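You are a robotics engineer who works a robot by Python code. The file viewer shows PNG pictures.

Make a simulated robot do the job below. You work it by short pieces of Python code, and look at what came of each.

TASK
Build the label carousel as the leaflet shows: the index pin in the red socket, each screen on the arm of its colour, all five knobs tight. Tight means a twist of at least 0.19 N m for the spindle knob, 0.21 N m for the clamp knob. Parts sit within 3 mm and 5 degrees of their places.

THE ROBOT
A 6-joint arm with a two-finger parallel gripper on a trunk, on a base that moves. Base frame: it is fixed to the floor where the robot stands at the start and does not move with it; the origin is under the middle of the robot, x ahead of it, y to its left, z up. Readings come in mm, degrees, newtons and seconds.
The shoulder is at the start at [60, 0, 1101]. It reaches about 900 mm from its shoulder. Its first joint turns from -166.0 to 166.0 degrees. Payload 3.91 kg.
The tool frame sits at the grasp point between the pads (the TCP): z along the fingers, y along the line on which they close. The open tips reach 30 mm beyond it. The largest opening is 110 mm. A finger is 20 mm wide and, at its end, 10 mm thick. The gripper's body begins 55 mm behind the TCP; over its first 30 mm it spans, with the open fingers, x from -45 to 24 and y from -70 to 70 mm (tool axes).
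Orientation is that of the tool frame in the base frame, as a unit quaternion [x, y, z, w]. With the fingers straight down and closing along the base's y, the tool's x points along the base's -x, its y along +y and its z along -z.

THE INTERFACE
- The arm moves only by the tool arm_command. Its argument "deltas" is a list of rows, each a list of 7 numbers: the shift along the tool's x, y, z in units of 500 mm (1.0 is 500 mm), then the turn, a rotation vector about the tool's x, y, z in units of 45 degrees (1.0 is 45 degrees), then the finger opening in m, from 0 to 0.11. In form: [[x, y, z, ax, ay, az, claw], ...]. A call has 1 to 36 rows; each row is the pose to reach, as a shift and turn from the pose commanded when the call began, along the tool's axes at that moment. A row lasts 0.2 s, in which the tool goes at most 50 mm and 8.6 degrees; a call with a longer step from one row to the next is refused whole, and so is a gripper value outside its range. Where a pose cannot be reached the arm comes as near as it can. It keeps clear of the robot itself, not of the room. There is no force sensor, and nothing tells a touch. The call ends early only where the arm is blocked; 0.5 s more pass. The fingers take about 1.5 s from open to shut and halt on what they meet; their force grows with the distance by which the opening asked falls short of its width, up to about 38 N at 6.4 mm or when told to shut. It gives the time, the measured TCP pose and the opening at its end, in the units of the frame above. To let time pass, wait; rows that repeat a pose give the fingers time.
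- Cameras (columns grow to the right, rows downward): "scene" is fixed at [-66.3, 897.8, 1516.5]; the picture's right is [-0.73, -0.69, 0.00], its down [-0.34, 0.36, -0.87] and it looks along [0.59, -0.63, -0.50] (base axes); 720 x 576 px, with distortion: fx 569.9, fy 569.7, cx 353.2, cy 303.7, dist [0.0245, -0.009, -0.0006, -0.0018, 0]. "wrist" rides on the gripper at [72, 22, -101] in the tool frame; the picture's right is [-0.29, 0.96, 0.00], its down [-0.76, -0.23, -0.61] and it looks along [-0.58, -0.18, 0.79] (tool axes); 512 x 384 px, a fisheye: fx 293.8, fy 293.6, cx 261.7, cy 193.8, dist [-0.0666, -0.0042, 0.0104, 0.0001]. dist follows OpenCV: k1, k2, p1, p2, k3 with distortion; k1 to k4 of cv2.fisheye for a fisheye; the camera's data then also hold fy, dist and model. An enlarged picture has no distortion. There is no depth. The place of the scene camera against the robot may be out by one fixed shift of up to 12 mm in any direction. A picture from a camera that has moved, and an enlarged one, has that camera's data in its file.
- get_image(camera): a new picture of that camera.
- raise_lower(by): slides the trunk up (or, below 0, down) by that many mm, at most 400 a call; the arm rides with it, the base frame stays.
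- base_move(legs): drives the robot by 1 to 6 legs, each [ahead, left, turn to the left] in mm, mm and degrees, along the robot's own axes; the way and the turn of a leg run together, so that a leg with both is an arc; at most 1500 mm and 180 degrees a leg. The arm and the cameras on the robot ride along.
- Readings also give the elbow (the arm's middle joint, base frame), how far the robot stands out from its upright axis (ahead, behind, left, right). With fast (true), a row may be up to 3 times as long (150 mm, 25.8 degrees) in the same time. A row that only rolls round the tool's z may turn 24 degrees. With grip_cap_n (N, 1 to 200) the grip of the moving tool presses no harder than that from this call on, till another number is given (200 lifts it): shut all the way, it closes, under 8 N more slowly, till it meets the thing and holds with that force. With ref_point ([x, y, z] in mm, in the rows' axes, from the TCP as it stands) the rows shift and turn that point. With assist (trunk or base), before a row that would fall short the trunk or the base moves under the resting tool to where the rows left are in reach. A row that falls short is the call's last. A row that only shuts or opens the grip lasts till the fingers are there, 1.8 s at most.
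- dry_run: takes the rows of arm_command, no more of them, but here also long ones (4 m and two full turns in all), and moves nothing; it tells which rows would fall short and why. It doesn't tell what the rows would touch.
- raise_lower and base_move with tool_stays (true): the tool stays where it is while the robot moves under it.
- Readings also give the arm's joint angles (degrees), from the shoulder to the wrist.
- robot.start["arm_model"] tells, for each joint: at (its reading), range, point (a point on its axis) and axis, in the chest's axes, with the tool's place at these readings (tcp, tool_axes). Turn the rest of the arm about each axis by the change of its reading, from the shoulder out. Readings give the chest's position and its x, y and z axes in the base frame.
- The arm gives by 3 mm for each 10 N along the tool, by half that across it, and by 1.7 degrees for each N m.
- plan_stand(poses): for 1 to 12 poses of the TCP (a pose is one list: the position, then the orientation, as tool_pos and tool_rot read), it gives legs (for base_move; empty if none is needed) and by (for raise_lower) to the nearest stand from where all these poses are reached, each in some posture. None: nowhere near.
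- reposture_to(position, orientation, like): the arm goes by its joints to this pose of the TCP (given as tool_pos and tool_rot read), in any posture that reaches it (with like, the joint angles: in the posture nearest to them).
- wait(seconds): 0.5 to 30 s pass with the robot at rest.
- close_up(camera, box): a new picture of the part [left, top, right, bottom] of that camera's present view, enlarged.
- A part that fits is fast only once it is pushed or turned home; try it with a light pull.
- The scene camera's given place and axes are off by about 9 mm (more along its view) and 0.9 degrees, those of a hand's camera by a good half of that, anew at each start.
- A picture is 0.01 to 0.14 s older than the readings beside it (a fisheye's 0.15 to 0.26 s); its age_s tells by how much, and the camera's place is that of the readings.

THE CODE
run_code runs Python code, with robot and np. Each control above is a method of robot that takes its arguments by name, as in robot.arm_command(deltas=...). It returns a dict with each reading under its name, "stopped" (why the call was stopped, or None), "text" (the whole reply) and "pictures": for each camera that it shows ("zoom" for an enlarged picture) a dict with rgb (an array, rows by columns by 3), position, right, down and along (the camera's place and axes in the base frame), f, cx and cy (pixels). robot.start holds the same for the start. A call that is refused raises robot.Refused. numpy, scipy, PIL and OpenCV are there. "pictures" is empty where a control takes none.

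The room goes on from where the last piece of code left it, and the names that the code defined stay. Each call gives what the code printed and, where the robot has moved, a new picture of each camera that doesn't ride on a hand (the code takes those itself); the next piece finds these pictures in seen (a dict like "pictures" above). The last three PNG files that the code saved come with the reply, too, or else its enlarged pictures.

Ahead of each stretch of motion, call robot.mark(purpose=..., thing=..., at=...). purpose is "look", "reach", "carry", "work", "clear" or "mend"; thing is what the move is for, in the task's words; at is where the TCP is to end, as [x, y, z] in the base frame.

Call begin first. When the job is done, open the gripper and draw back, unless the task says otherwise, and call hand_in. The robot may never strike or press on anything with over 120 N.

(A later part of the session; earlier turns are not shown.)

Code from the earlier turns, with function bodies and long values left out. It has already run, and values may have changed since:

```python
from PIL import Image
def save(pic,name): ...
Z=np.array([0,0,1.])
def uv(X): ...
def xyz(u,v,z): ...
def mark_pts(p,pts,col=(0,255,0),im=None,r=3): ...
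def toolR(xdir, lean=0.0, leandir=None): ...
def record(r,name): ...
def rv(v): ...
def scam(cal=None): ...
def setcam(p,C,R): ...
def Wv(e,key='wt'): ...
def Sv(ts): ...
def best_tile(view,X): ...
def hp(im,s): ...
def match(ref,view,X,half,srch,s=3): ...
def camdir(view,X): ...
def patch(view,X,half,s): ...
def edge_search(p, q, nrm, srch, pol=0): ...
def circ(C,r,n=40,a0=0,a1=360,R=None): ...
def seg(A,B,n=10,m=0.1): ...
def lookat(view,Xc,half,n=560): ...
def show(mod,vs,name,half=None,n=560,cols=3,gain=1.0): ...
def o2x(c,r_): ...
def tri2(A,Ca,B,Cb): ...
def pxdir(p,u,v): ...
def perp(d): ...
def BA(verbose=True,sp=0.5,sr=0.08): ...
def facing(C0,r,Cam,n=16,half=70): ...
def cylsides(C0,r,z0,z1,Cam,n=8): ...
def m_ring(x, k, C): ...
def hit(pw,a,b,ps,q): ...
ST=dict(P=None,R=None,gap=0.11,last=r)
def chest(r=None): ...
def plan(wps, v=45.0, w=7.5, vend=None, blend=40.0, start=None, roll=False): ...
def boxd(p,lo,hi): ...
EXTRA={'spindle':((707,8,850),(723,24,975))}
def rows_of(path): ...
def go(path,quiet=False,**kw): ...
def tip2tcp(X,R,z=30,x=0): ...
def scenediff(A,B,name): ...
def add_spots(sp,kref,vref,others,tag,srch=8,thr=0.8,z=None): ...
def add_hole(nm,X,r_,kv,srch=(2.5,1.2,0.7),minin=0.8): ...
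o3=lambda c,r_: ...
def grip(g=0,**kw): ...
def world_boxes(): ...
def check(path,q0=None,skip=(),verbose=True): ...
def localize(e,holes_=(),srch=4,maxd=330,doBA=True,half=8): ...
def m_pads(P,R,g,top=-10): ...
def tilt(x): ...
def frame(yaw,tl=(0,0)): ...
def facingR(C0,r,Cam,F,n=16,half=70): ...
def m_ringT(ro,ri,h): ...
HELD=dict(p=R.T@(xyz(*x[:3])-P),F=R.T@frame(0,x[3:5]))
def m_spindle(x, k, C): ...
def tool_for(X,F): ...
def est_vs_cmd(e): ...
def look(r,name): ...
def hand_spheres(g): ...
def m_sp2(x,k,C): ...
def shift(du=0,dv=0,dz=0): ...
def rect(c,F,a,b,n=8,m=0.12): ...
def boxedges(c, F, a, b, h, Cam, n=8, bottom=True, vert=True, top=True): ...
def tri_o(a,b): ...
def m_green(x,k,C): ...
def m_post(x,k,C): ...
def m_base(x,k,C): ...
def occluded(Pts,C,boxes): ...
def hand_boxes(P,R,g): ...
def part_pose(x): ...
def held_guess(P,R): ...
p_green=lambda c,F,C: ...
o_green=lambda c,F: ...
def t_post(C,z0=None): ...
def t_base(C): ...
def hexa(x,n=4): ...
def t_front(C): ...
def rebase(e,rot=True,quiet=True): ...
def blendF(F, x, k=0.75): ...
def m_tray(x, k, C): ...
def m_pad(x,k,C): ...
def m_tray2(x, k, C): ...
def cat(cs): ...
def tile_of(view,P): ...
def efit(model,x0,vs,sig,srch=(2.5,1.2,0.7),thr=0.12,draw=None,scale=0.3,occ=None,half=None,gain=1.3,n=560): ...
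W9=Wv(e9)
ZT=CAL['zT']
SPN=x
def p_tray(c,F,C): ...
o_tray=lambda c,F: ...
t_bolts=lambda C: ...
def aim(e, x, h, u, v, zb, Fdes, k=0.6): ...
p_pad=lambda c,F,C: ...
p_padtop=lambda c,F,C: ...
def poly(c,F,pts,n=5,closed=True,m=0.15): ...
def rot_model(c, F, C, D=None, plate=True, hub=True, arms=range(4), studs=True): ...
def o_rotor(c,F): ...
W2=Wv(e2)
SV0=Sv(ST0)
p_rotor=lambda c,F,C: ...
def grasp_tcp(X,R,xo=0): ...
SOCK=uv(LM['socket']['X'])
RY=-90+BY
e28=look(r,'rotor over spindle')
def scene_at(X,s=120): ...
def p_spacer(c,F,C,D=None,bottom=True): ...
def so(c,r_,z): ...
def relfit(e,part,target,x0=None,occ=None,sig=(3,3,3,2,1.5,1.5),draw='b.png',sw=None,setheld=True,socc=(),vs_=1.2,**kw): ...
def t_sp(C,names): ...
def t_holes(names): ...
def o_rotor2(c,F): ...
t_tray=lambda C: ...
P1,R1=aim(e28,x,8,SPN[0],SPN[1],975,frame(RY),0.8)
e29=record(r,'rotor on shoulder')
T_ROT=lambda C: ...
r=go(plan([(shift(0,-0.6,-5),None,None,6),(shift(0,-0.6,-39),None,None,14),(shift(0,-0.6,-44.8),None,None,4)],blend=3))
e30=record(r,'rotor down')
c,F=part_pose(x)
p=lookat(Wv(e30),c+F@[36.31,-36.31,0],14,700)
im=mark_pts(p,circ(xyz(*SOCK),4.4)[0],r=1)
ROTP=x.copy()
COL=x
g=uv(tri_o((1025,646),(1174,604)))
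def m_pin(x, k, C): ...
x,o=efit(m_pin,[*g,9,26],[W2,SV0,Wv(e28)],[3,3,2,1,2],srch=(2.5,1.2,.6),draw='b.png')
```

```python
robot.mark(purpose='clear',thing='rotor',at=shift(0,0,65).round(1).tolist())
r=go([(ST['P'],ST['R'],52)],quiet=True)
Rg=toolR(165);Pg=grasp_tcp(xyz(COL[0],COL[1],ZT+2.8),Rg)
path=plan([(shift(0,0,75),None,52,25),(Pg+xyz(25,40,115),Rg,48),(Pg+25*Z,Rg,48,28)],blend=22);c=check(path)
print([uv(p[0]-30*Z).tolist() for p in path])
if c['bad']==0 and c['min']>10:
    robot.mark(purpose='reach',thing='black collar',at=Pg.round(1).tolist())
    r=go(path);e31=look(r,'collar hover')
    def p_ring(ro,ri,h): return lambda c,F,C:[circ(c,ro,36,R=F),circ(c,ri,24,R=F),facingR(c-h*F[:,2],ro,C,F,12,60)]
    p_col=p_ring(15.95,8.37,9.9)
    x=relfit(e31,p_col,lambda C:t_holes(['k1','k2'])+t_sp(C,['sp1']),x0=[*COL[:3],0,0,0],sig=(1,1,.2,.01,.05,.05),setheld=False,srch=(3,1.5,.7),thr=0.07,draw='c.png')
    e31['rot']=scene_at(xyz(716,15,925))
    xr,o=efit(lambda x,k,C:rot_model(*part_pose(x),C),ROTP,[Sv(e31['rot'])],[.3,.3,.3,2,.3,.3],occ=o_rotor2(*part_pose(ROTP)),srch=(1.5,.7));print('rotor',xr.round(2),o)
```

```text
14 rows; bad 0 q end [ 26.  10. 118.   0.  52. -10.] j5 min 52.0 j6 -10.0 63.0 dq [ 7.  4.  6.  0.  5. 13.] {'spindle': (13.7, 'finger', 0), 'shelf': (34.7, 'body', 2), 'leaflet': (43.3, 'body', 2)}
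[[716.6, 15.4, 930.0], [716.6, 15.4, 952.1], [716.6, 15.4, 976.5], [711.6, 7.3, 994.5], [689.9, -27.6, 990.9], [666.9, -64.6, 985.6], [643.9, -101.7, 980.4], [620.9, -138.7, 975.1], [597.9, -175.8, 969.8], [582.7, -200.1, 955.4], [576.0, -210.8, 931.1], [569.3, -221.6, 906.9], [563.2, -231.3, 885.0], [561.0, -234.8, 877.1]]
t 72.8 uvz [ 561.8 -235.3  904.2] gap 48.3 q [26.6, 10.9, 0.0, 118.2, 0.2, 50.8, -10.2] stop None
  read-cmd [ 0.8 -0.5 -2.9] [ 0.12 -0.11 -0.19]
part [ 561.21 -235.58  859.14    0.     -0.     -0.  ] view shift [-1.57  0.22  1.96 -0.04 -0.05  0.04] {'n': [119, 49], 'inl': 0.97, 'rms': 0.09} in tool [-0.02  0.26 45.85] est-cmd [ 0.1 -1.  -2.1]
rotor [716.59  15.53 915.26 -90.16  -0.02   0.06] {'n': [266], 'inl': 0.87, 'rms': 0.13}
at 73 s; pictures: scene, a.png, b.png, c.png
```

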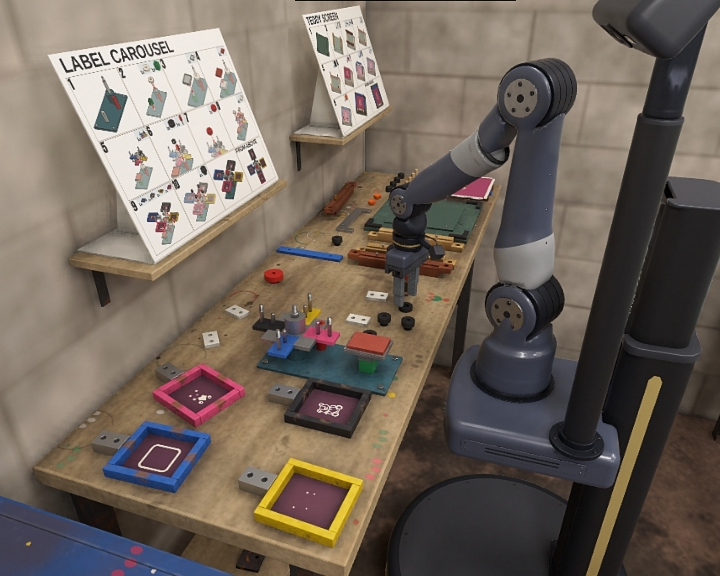

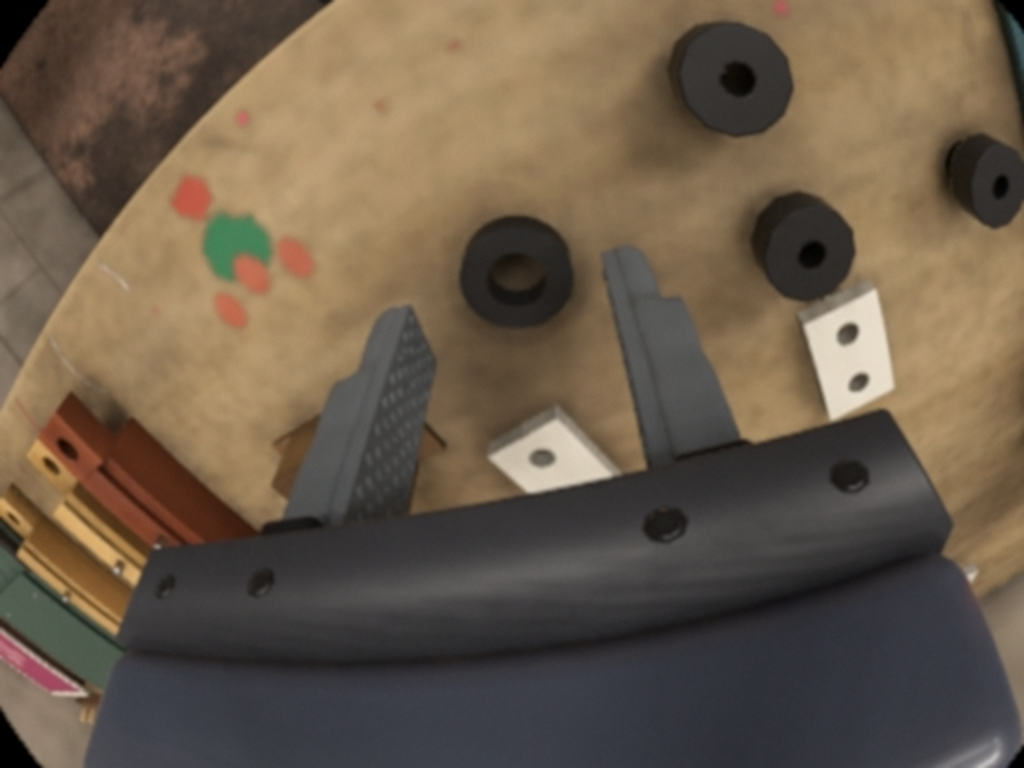

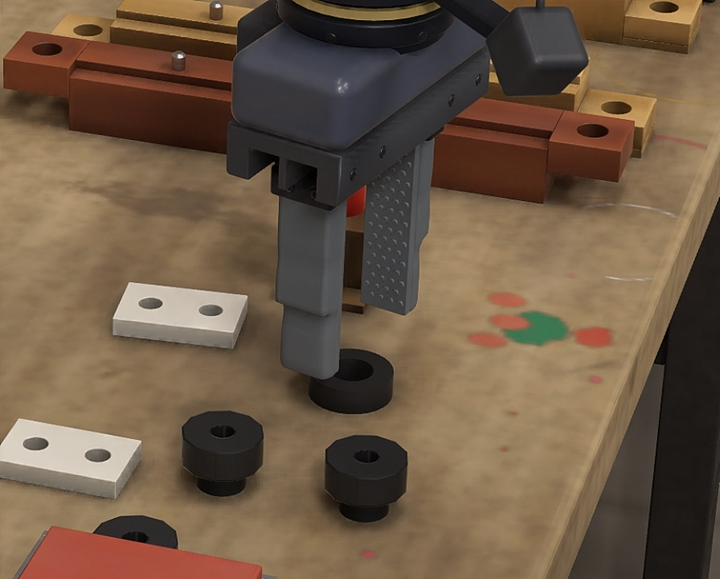

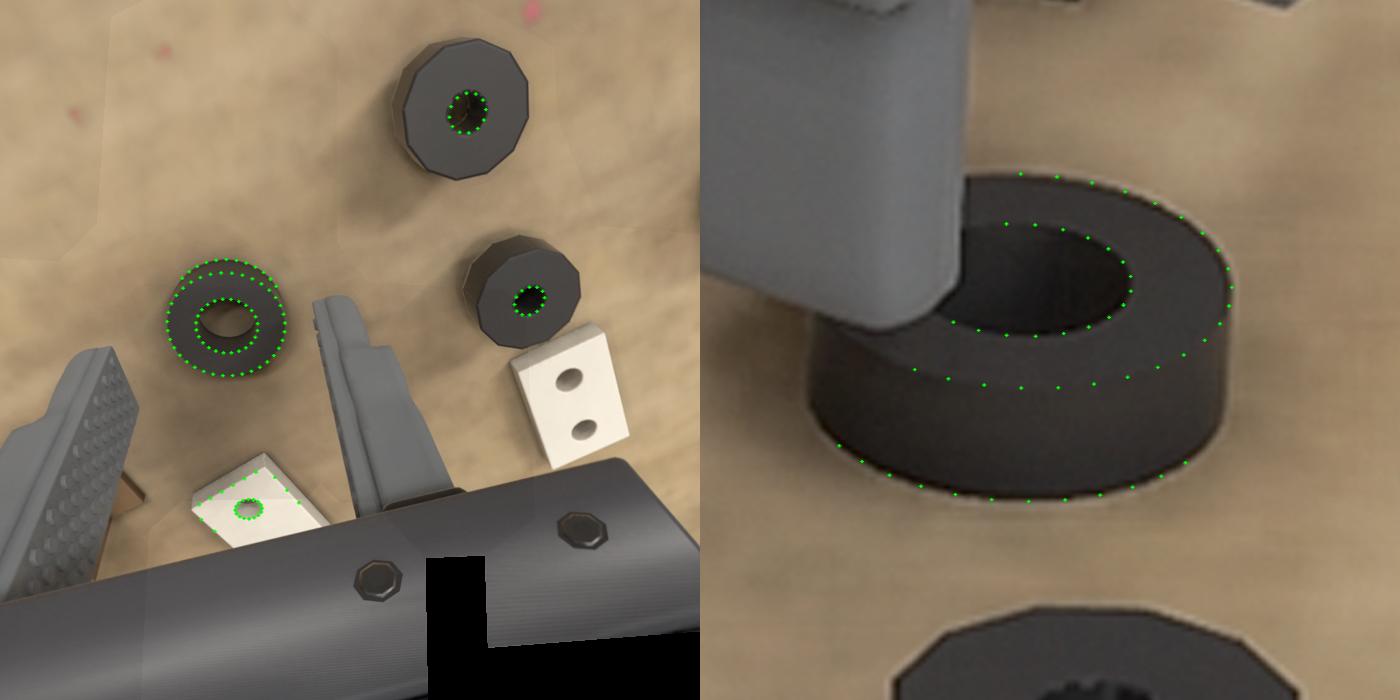

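```python
ROTP=xr;rebase(e31)
Pg=grasp_tcp(xyz(x[0],x[1],ZT+3.0),Rg)
r=go(plan([(Pg,Rg,42,12)])+[(Pg,Rg,0)])
e32=record(r,'collar held');x=relfit(e32,p_col,lambda C:t_holes(['k1','k2'])+t_sp(C,['sp1','sp2']),x0=[*COL[:3],0,0,0],sig=(2,2,.3,.01,.3,.3),thr=0.07,draw='c.png')
if r['finger_gap']>28:
    Ph,Rh=tool_for(xyz(SPN[0],SPN[1],972+10+6),frame(20))
    path=plan([(shift(0,0,60),None,None,30),(Ph+xyz(-60,-100,14),Rh,None),(Ph+12*Z,Rh,None,35),(Ph,Rh,None,8)],blend=25);c=check(path)
    print([uv(p[0]+p[1]@HELD['p']-10*Z).tolist() for p in path])
    if c['bad']==0 and c['min']>10:
        robot.mark(purpose='carry',thing='black collar',at=(Ph-32*Z).round(1).tolist())
        r=go(path);e33=look(r,'collar over spindle');e33['sp']=scene_at(xyz(716,15,965))
        t_rot=lambda C:rot_model(*part_pose(ROTP),C)
        o_col=lambda c,F:[(c-5*F[:,2],F@rv([0,0,a]),(14.2,5.9,4.7)) for a in(0,45,90,135)]
        x=relfit(e33,p_col,t_rot,occ=o_col,socc=o_rotor2(*part_pose(ROTP)),sig=(3,3,3,.01,1,1),thr=0.07,srch=(3,1.5,.7))
```

```text
t 74.5 uvz [ 560.2 -236.6  879.5] gap 30.1 q [26.5, 14.2, 0.0, 119.9, 0.1, 45.8, -10.5] stop None
  read-cmd [-0.9 -1.6 -2.8] [0.11 0.01 0.28]
part [ 561.24 -235.29  859.22   -0.     -0.02    0.  ] view shift [ 0.53  0.39  0.06 -0.02 -0.02 -0.02] {'n': [107, 28], 'inl': 0.98, 'rms': 0.1} in tool [ 0.15 -0.43 21.78] est-cmd [ 0.4  0.  -1.3]
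13 rows; bad 0 q end [-17.  23.  82.   0.  75.  13.] j5 min 46.0 j6 -10.0 13.0 dq [7. 4. 6. 0. 6. 4.] {'spindle': (9.5, 'finger', 12)}
[[560.8, -235.4, 860.1], [560.8, -235.4, 886.6], [566.1, -227.0, 913.1], [586.1, -195.4, 932.1], [607.5, -161.6, 950.4], [629.0, -127.9, 968.6], [650.2, -94.3, 986.2], [669.0, -63.6, 991.6], [686.6, -34.3, 991.0], [704.2, -5.0, 990.4], [715.3, 13.6, 987.2], [716.4, 15.4, 980.5], [716.4, 15.4, 978.0]]
at 75 s; pictures: scene, c.png
```

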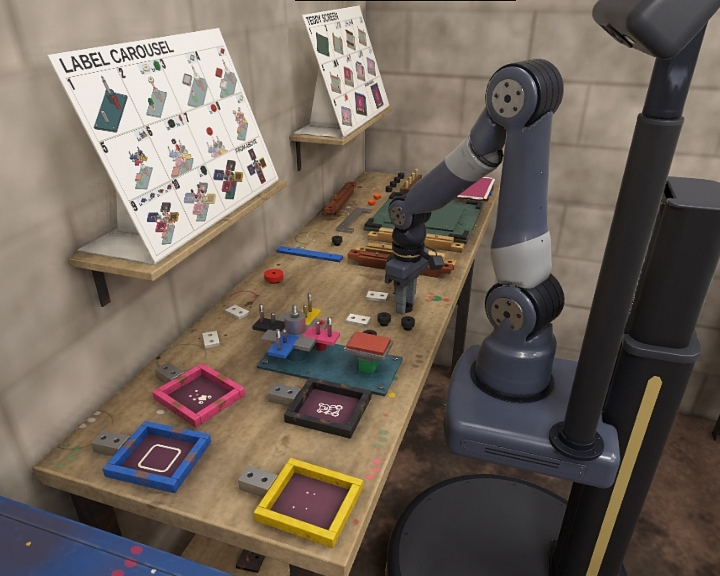

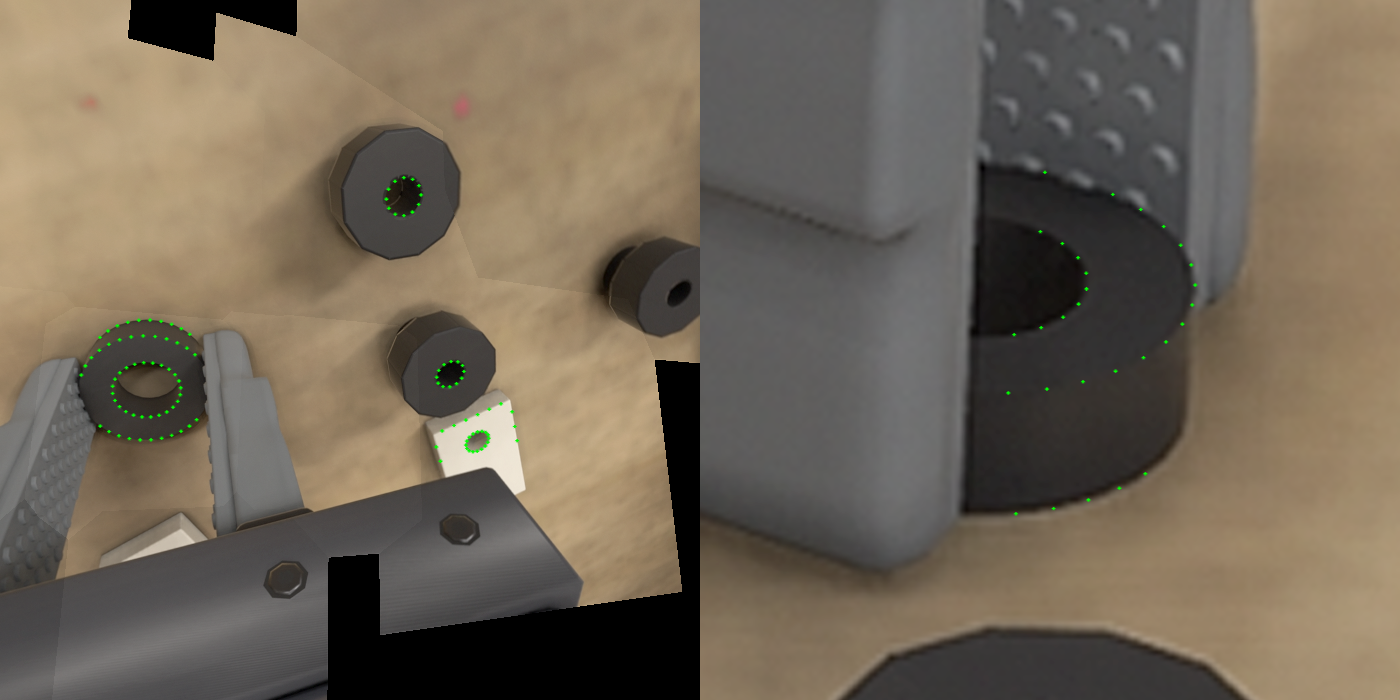

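```python
EXTRA.pop('spindle');EXTRA['rotor']=((631,-70,850),(802,101,958))
robot.mark(purpose='carry',thing='black collar',at=(Ph-32*Z).round(1).tolist())
r=go(path);e33=look(r,'collar over spindle');e33['sp']=scene_at(xyz(716,15,965))
t_rot=lambda C:rot_model(*part_pose(ROTP),C)
o_col=lambda c,F:[(c-5*F[:,2],F@rv([0,0,a]),(14.2,5.9,4.7)) for a in(0,45,90,135)]
x=relfit(e33,p_col,t_rot,occ=o_col,socc=o_rotor2(*part_pose(ROTP)),sig=(3,3,3,.01,1,1),thr=0.07,srch=(3,1.5,.7))
```

```text
t 78.2 uvz [ 713.6   15.7 1009.8] gap 30.1 q [-16.4, 22.0, 0.0, 82.8, 0.2, 74.8, 12.4] stop None
  read-cmd [-2.9 -0.1  0. ] [ 0.21 -0.21 -0.  ]
part [714.63  17.13 989.06  20.09  -0.17  -0.31] view shift [ 0.91  3.52  0.06  0.02 -0.04 -0.04] {'n': [284, 19], 'inl': 0.91, 'rms': 0.14} in tool [ 0.4  -0.38 21.45] est-cmd [-1.6  1.6  0.7]
at 78 s; pictures: scene, a.png, b.png
```

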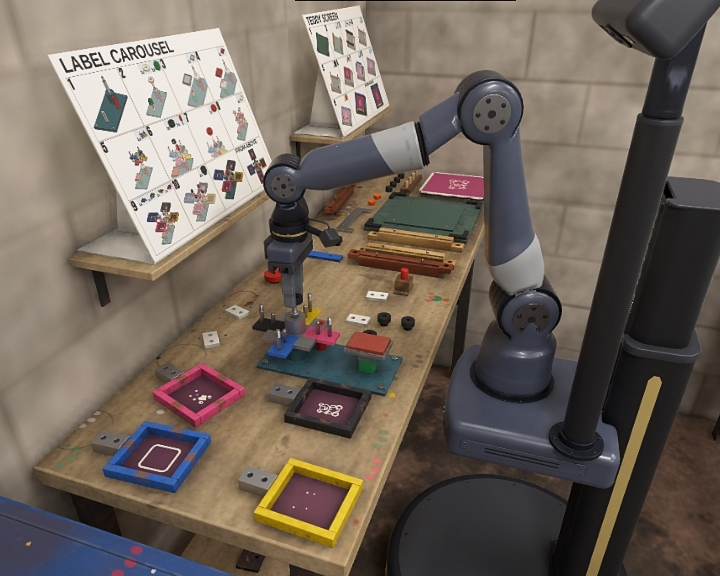

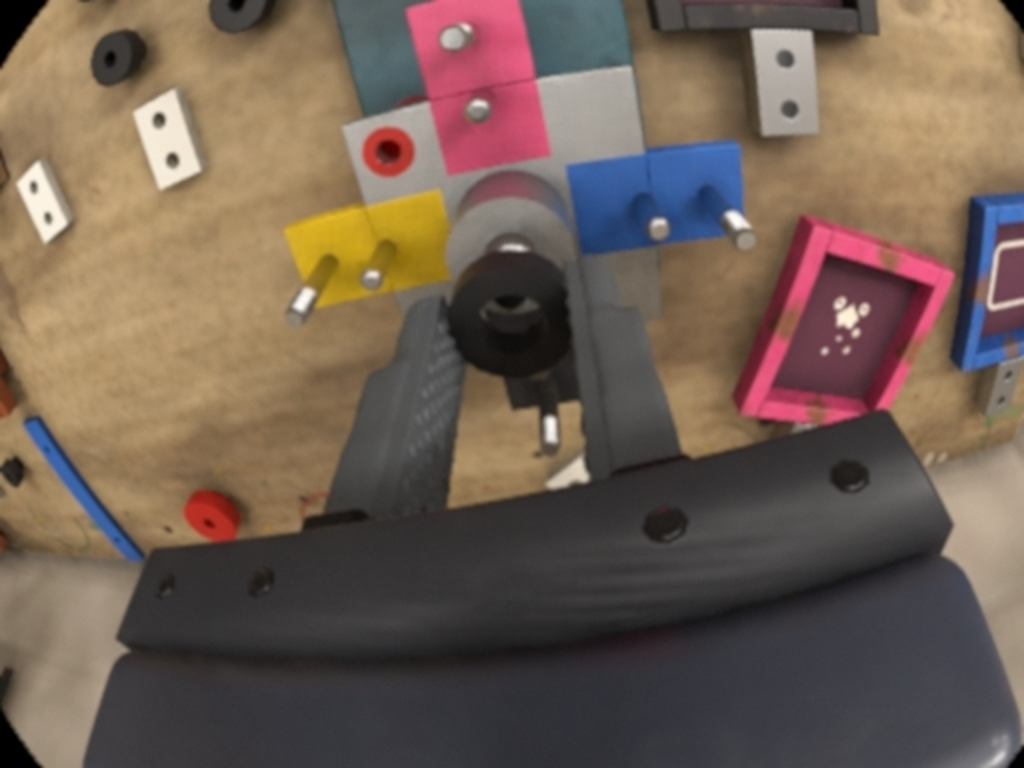

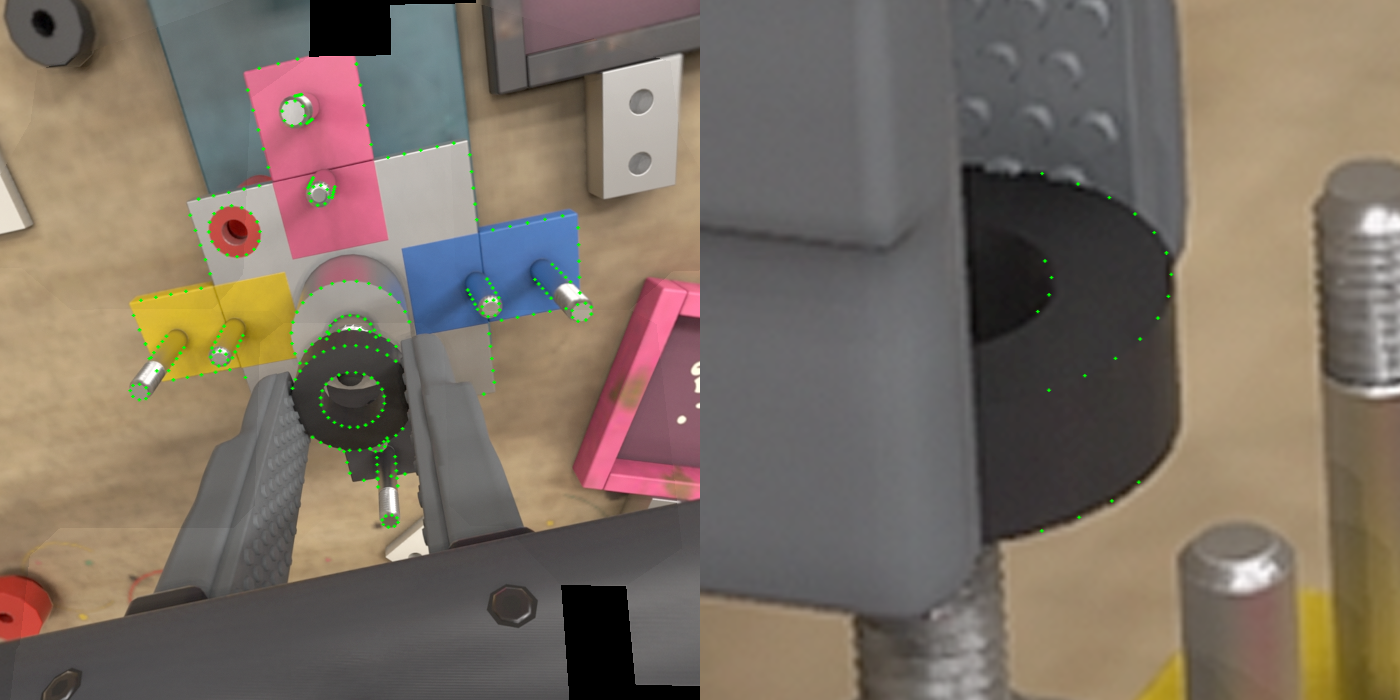

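```python
P1,R1=aim(e33,x,10,SPN[0]+0.1,SPN[1],975,frame(x[3]),0.6)
r=go(plan([(P1,R1,None,5),(P1-17*Z,R1,None,8),(P1-23*Z,R1,None,3)],blend=2));e34=record(r,'collar on shoulder');e34['sp']=scene_at(xyz(716,15,960))
x=relfit(e34,p_col,t_rot,occ=o_col,socc=o_rotor2(*part_pose(ROTP)),sig=(3,3,3,.01,1,1),thr=0.07,srch=(3,1.5,.7))
if x[2]-10<953.8:
    r=go(plan([(shift((SPN[0]-x[0])*.7,(SPN[1]-x[1])*.7,955.7-x[2]-0.5),None,None,4)]));e35=record(r,'collar down');e35['sp']=scene_at(xyz(716,15,960))
    x=relfit(e35,p_col,t_rot,occ=o_col,socc=o_rotor2(*part_pose(ROTP)),sig=(3,3,3,.01,1,1),thr=0.07,srch=(3,1.5,.7))
x_,o=efit(m_pin,[590,-325.5,903,9,24],[W2,SV0],[3,3,3,1,2],srch=(3.5,2,1,.6),draw='c.png');print('pin',x_.round(2),o);PIN=x_
```

```text
t 79.8 uvz [715.5  15.  983.9] gap 30.1 q [-16.1, 24.0, 0.0, 84.7, 0.4, 71.1, 11.9] stop None
  read-cmd [-1.2 -0.8  0.4] [0.1  0.14 0.08]
part [716.92  15.35 964.21  20.14   0.28  -0.22] view shift [ 0.95  1.26  0.45 -0.08 -0.07 -0.04] {'n': [281, 21], 'inl': 0.93, 'rms': 0.14} in tool [ 0.04 -0.47 22.08] est-cmd [ 0.1 -0.   2.8]
pin [ 589.64 -324.95  903.19    8.98   23.81] {'n': [36, 23], 'inl': 0.82, 'rms': 0.15}
at 80 s; pictures: scene, b.png, c.png
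```

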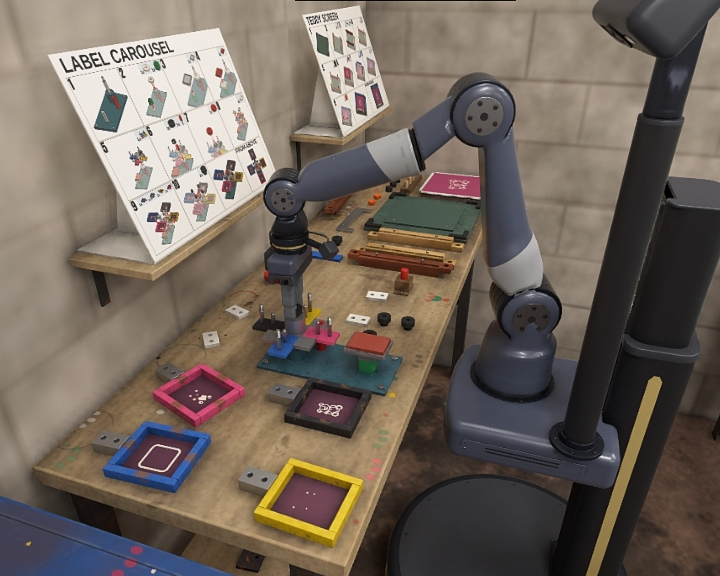

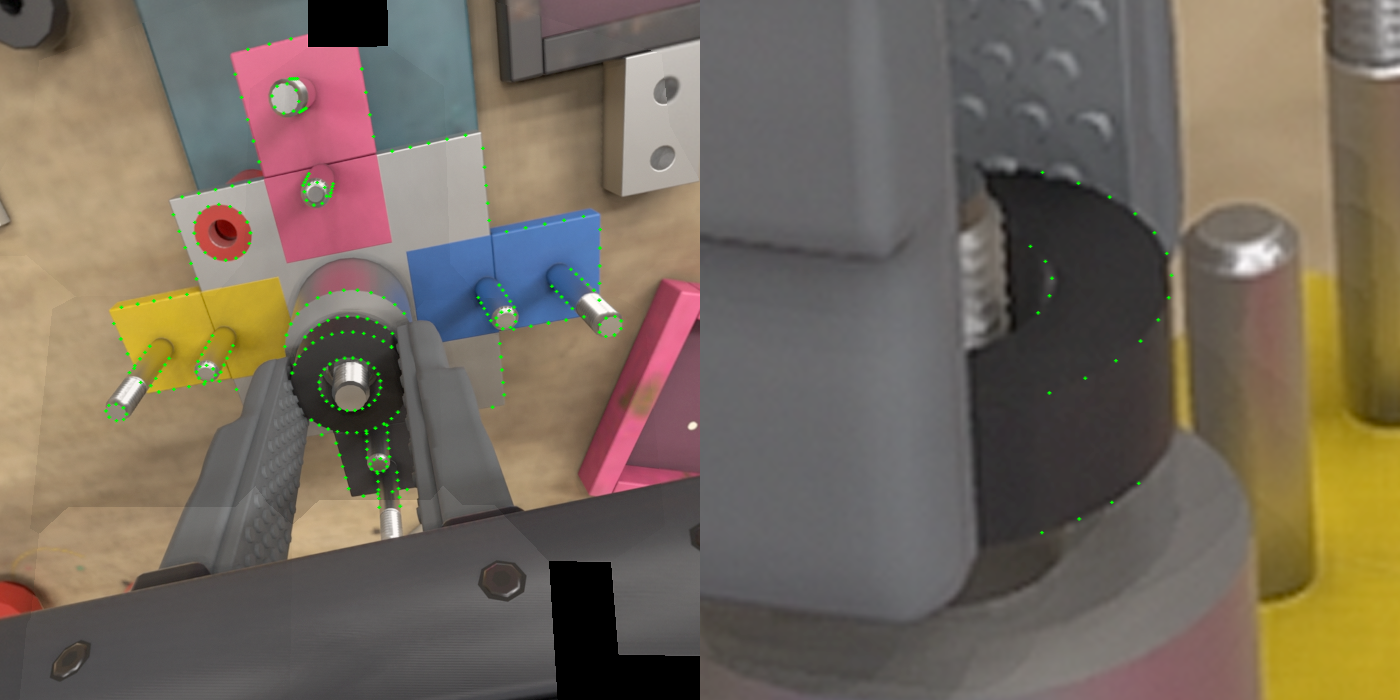

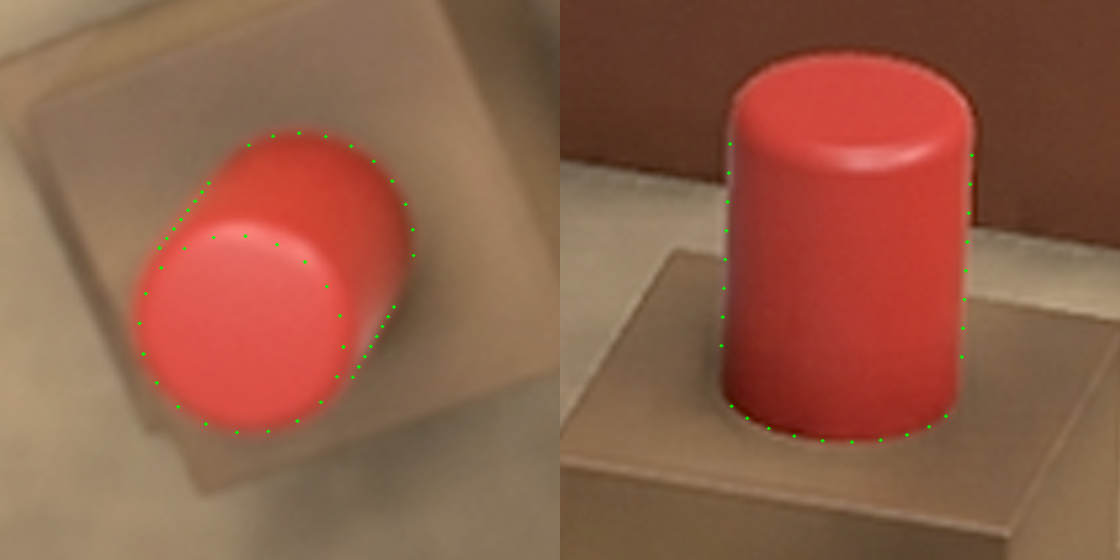

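```python
r=go([(shift(-0.3,0,2),ST['R'],0),(shift(-0.7,0.1,2),ST['R'],0),(shift(-0.7,0.1,-1),ST['R'],0)]);e35=record(r,'collar 2');e35['sp']=scene_at(xyz(716,15,960))
x=relfit(e35,p_col,t_rot,occ=o_col,socc=o_rotor2(*part_pose(ROTP)),sig=(3,3,3,.01,1,1),thr=0.07,srch=(3,1.5,.7))
```

```text
t 80.7 uvz [716.6  14.8 982. ] gap 30.1 q [-16.0, 24.0, 0.0, 85.1, 0.6, 70.7, 11.8] stop None
  read-cmd [ 0.5 -1.  -0.5] [0.04 0.36 0.08]
part [716.56  15.17 961.28  20.14   0.24  -0.48] view shift [-0.12  1.55  2.22 -0.09  0.05 -0.  ] {'n': [221, 20], 'inl': 0.88, 'rms': 0.13} in tool [-0.2  -0.58 22.58] est-cmd [ 0.3 -0.3  1.4]
at 81 s; pictures: scene, b.png
```

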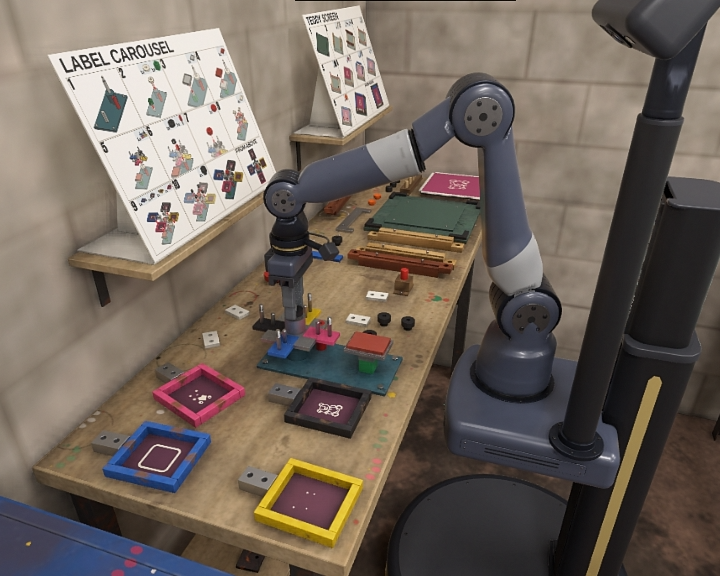

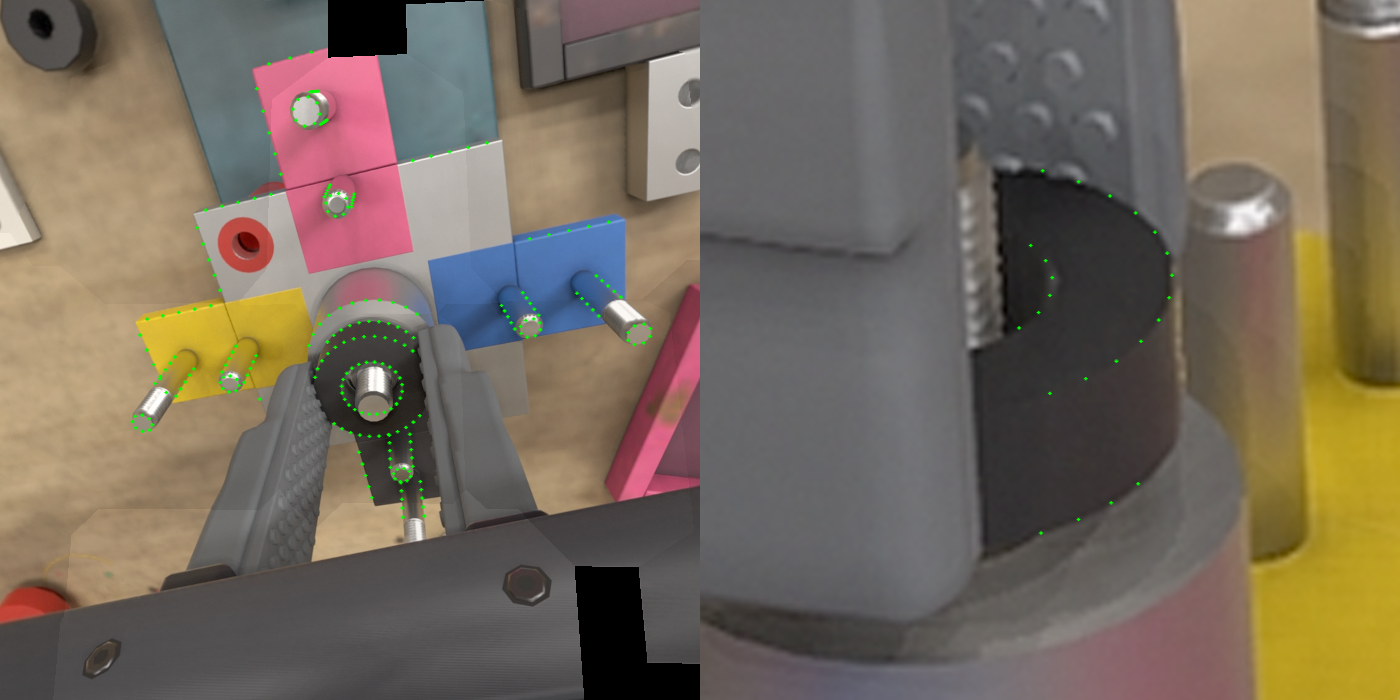

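```python
r=go(plan([(shift(0,0.1,955.7-x[2]-0.3),None,None,4)]));e36=record(r,'collar down');e36['sp']=scene_at(xyz(716,15,960))
x=relfit(e36,p_col,t_rot,occ=o_col,socc=o_rotor2(*part_pose(ROTP)),sig=(3,3,3,.01,1,1),thr=0.07,srch=(3,1.5,.7))
if x[2]<957.5:
    robot.mark(purpose='clear',thing='black collar',at=shift(0,0,45).round(1).tolist())
    r=go([(ST['P'],ST['R'],42)],quiet=True)
    Rg=toolR(175);Pg=grasp_tcp(xyz(PIN[0],PIN[1],PIN[2]-18),Rg)
    path=plan([(shift(0,0,45),None,42,25),(Pg+xyz(10,35,90),Rg,34),(Pg+32*Z,Rg,34,28)],blend=20);c=check(path,skip=['rotor'])
    print([uv(p[0]-30*Z).tolist() for p in path])
    if c['bad']==0 and c['min']>10:
        robot.mark(purpose='reach',thing='index pin',at=Pg.round(1).tolist())
        r=go(path);e37=look(r,'pin hover')
        def p_pin(c,F,C,shaft=0):
            z=F[:,2];d=(C-c)@F;d[2]=0;D=np.linalg.norm(d);d/=D;t=F@np.cross(Z,d);d=F@d
            def sides(r_,z0,z1,n): s=r_/D;return [seg(c+r_*(s*d+g*np.sqrt(1-s*s)*t)+z0*z,c+r_*(s*d+g*np.sqrt(1-s*s)*t)+z1*z,n,0) for g in(-1,1)]
            m=sides(9,-22,-3,10)+[facingR(c-23.8*z,8.8,C,F,12,65),circ(c-0.55*z,8.45,14,np.degrees(np.arctan2(d@F[:,1],d@F[:,0]))+120,np.degrees(np.arctan2(d@F[:,1],d@F[:,0]))+240,F)]
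            if shaft: m+=sides(PINR,-23.8-shaft+1.5,-30,10)
            return m
        x=relfit(e37,p_pin,lambda C:t_sp(C,['sp1','sp2'])+t_holes(['br2','k1','k2']),x0=[*PIN[:3],0,0,0],sig=(1,1,1,.01,.5,.5),setheld=False,srch=(3,1.5,.7),draw='c.png',half=30)
```

```text
t 81.5 uvz [716.2  13.8 976.7] gap 30.1 q [-16.0, 24.5, 0.0, 85.5, 0.5, 70.0, 11.9] stop None
  read-cmd [ 0.2 -2.1  0.1] [-0.07  0.34  0.08]
part [716.63  15.14 956.35  20.15   0.13  -0.84] view shift [ 0.52  1.47  2.06 -0.07 -0.01 -0.01] {'n': [222, 22], 'inl': 0.9, 'rms': 0.14} in tool [-0.24 -0.67 22.84] est-cmd [ 0.3 -0.3  2.6]
14 rows; bad 0 q end [ 38.  16. 103.   0.  61. -32.] j5 min 61.0 j6 -32.0 12.0 dq [7. 3. 5. 0. 4. 6.] {}
[[716.1, 15.9, 953.8], [716.1, 15.9, 974.3], [711.9, 4.9, 990.4], [697.3, -33.2, 988.9], [682.4, -72.2, 986.8], [667.5, -111.2, 984.7], [652.6, -150.3, 982.7], [637.6, -189.3, 980.6], [622.7, -228.4, 978.5], [607.8, -267.4, 976.4], [597.7, -295.2, 965.5], [593.9, -308.5, 943.5], [590.6, -320.3, 924.0], [589.4, -324.4, 917.2]]
t 86.3 uvz [ 592.6 -327.6  944.4] gap 33.5 q [37.9, 16.6, 0.0, 102.2, 0.1, 61.5, -31.9] stop None
  read-cmd [ 3.2 -3.2 -2.8] [0.21 0.15 0.32]
part [ 589.57 -324.8   903.14   -0.      0.     -0.02] view shift [-0.45  0.36  1.28 -0.08 -0.   -0.1 ] {'n': [183, 32], 'inl': 0.93, 'rms': 0.12} in tool [ 1.8   2.14 42.98] est-cmd [ 2.  -2.9 -1.1]
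at 86 s; pictures: scene, a.png, b.png, c.png
```

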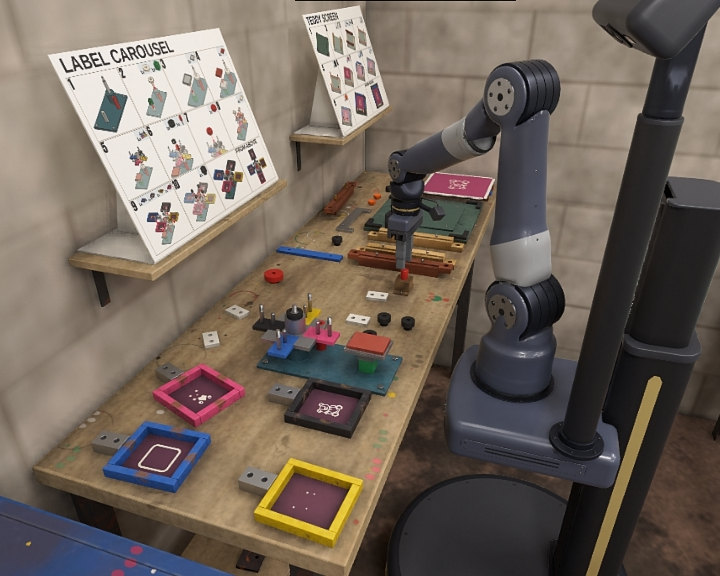

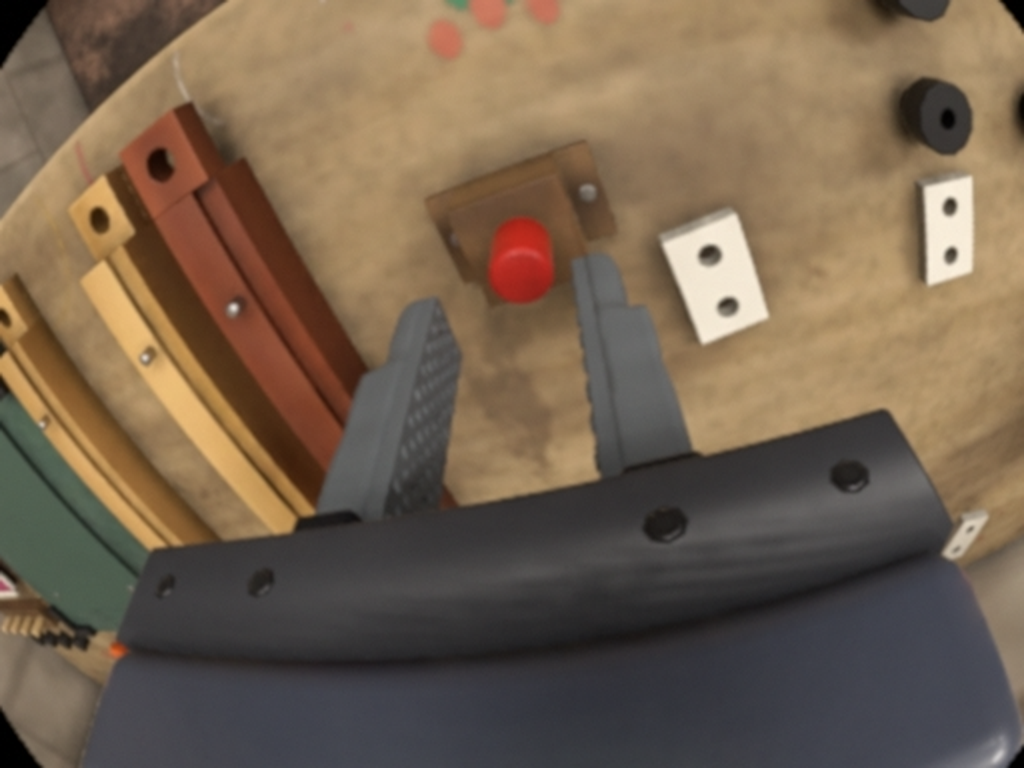

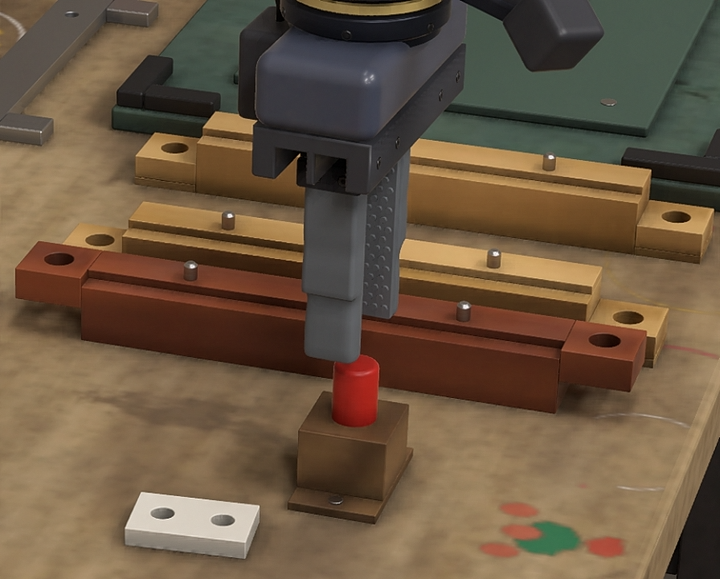

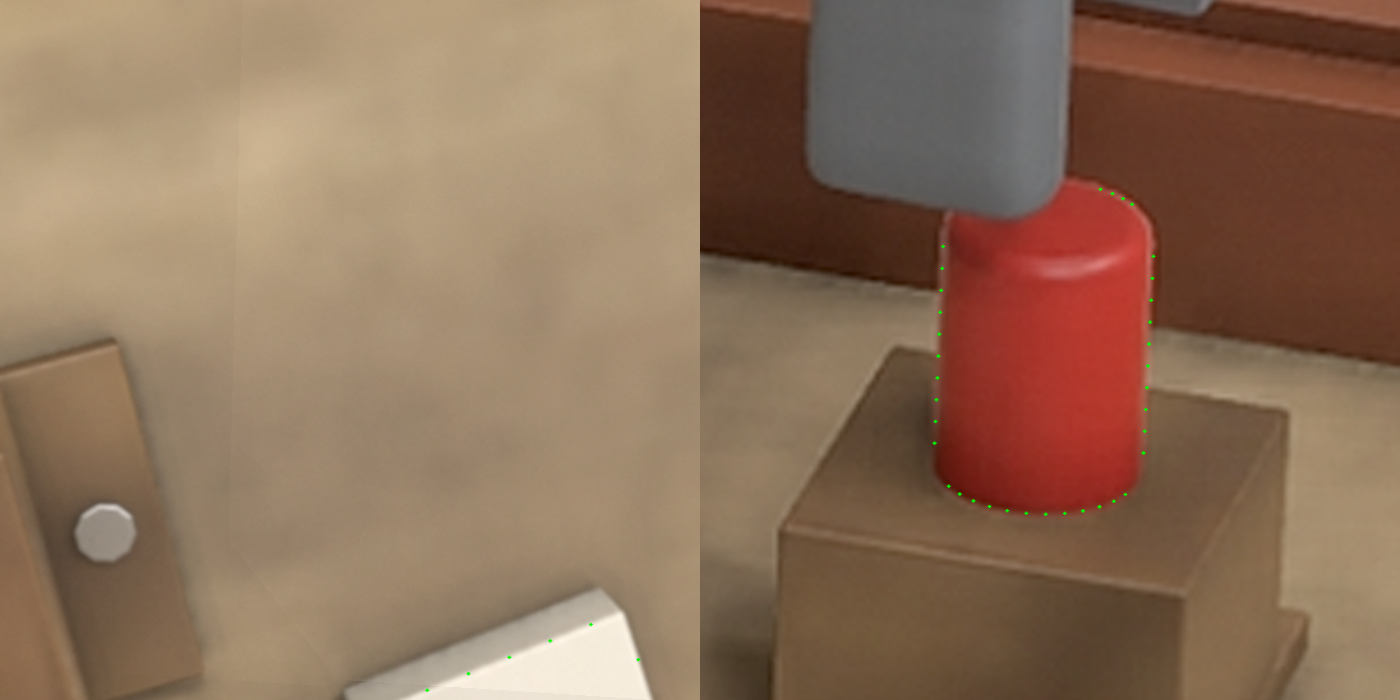

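```python
PIN[:3]=x[:3];rebase(e37)
Pg=grasp_tcp(xyz(x[0],x[1],x[2]-17),Rg)
r=go(plan([(Pg+17*Z,Rg,32,10),(Pg,Rg,28,12)],blend=4)+[(Pg,Rg,0)])
e38=record(r,'pin held');x=relfit(e38,p_pin,lambda C:t_sp(C,['sp1','sp2'])+t_holes(['br2','k1','k2']),x0=[*PIN[:3],0,0,0],sig=(1,1,.5,.01,.5,.5),draw='c.png')
RING=part_pose(ROTP)[0]+part_pose(ROTP)[1]@[36.31,-36.31,0];print(uv(RING))
if r['finger_gap']>14:
    Ph,Rh=tool_for(RING+(23.8+30+4)*Z,frame(50))
    path=plan([(shift(0,0,20),None,None,12),(shift(0,0,85),None,None,25),(Ph+xyz(-20,-25,28),Rh,None),(Ph,Rh,None,14)],blend=14);c=check(path,skip=['rotor'])
    print([uv(p[0]+p[1]@HELD['p']-54*Z).tolist() for p in path])
```

```text
t 88.1 uvz [ 588.6 -322.8  916.9] gap 16.4 q [37.6, 18.7, 0.0, 105.5, -0.2, 55.8, -31.1] stop None
  read-cmd [-0.7  1.4  0.8] [-0.23 -0.04  0.07]
part [ 589.91 -323.88  902.74    0.      0.05    0.11] view shift [ 0.28 -0.96  0.51 -0.05  0.01 -0.09] {'n': [161, 9], 'inl': 0.96, 'rms': 0.11} in tool [-1.3  -0.63 14.49] est-cmd [-0.6  1.1  1.1]
[680.2 -20.7 915.3]
16 rows; bad 0 q end [-13.  17.  93.  -0.  70. -30.] j5 min 56.0 j6 -33.0 -30.0 dq [7. 2. 3. 0. 4. 1.] {}
[[590.6, -325.0, 851.4], [590.6, -325.0, 861.9], [590.6, -325.0, 879.7], [590.6, -325.0, 903.8], [590.7, -324.4, 927.6], [598.8, -292.3, 934.3], [608.9, -251.7, 936.4], [619.1, -211.1, 938.5], [629.2, -170.6, 940.6], [639.3, -130.0, 942.7], [649.3, -89.4, 944.8], [659.2, -50.5, 946.4], [666.0, -38.4, 938.9], [672.4, -30.4, 930.0], [678.1, -23.2, 922.0], [680.2, -20.7, 919.1]]
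at 88 s; pictures: scene, c.png
```

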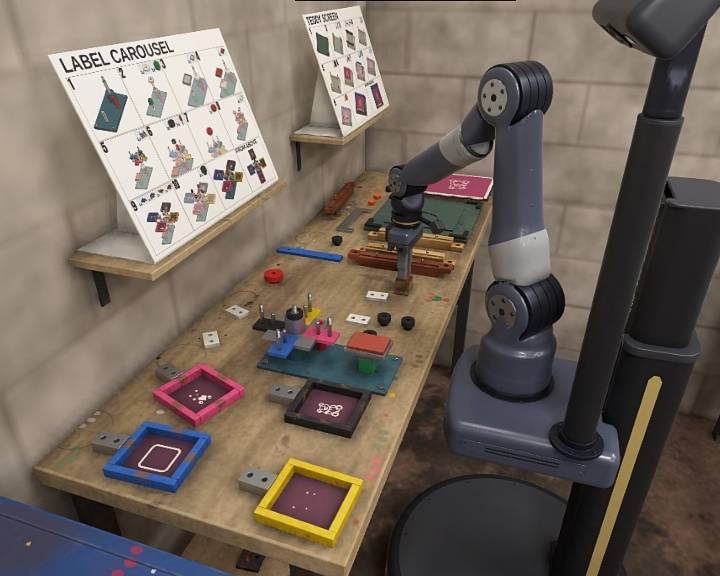

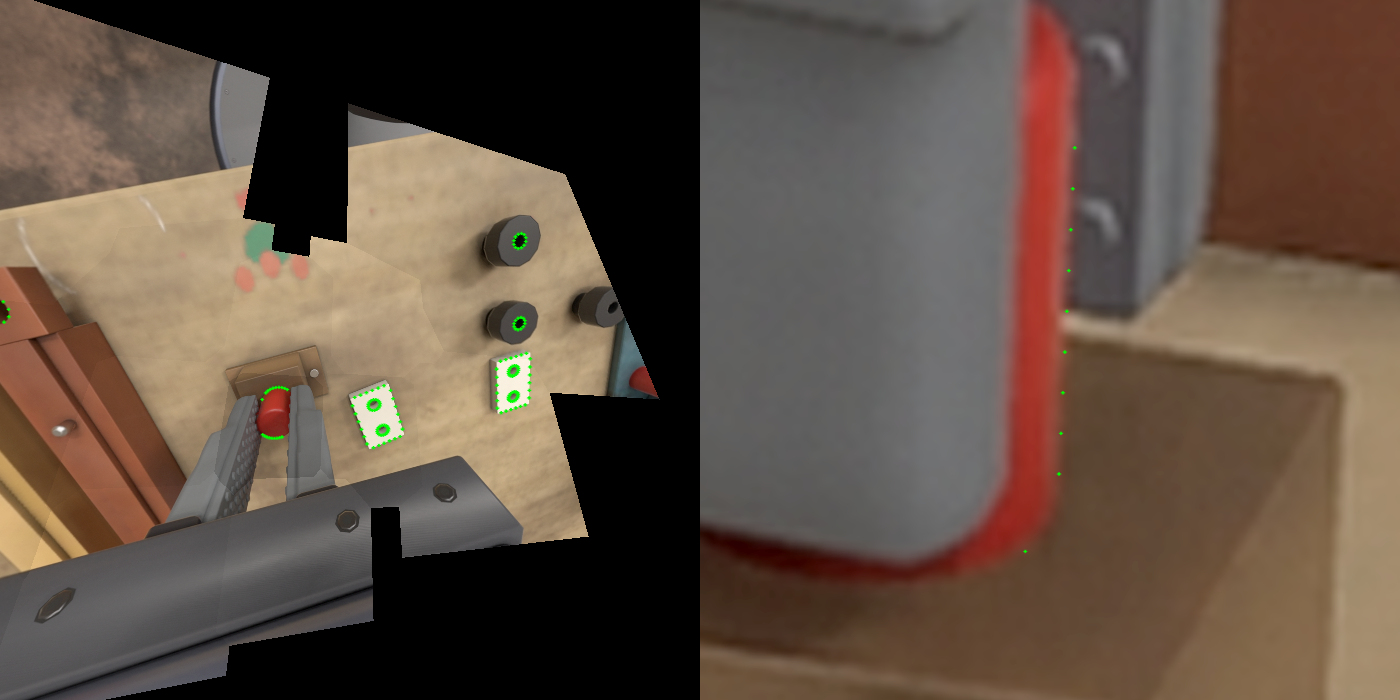

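```python
robot.mark(purpose='carry',thing='index pin',at=(Ph-34*Z).round(1).tolist())
r=go(path);e39=look(r,'pin over hole');e39['sp']=scene_at(xyz(690,-10,945));save(e39['sp'],'b.png');est_vs_cmd(e39)
```

```text
t 92.0 uvz [679.2 -20.7 986. ] gap 16.4 q [-13.2, 17.1, 0.0, 93.5, -0.3, 69.3, -30.3] stop None
  read-cmd [ 0.4  0.4 -1.6] [-0.01  0.01  0.1 ]
est-cmd [-0.8  0.3 -1.9] [-0.19  0.09  0.05]
at 92 s; pictures: scene, a.png, b.png
```

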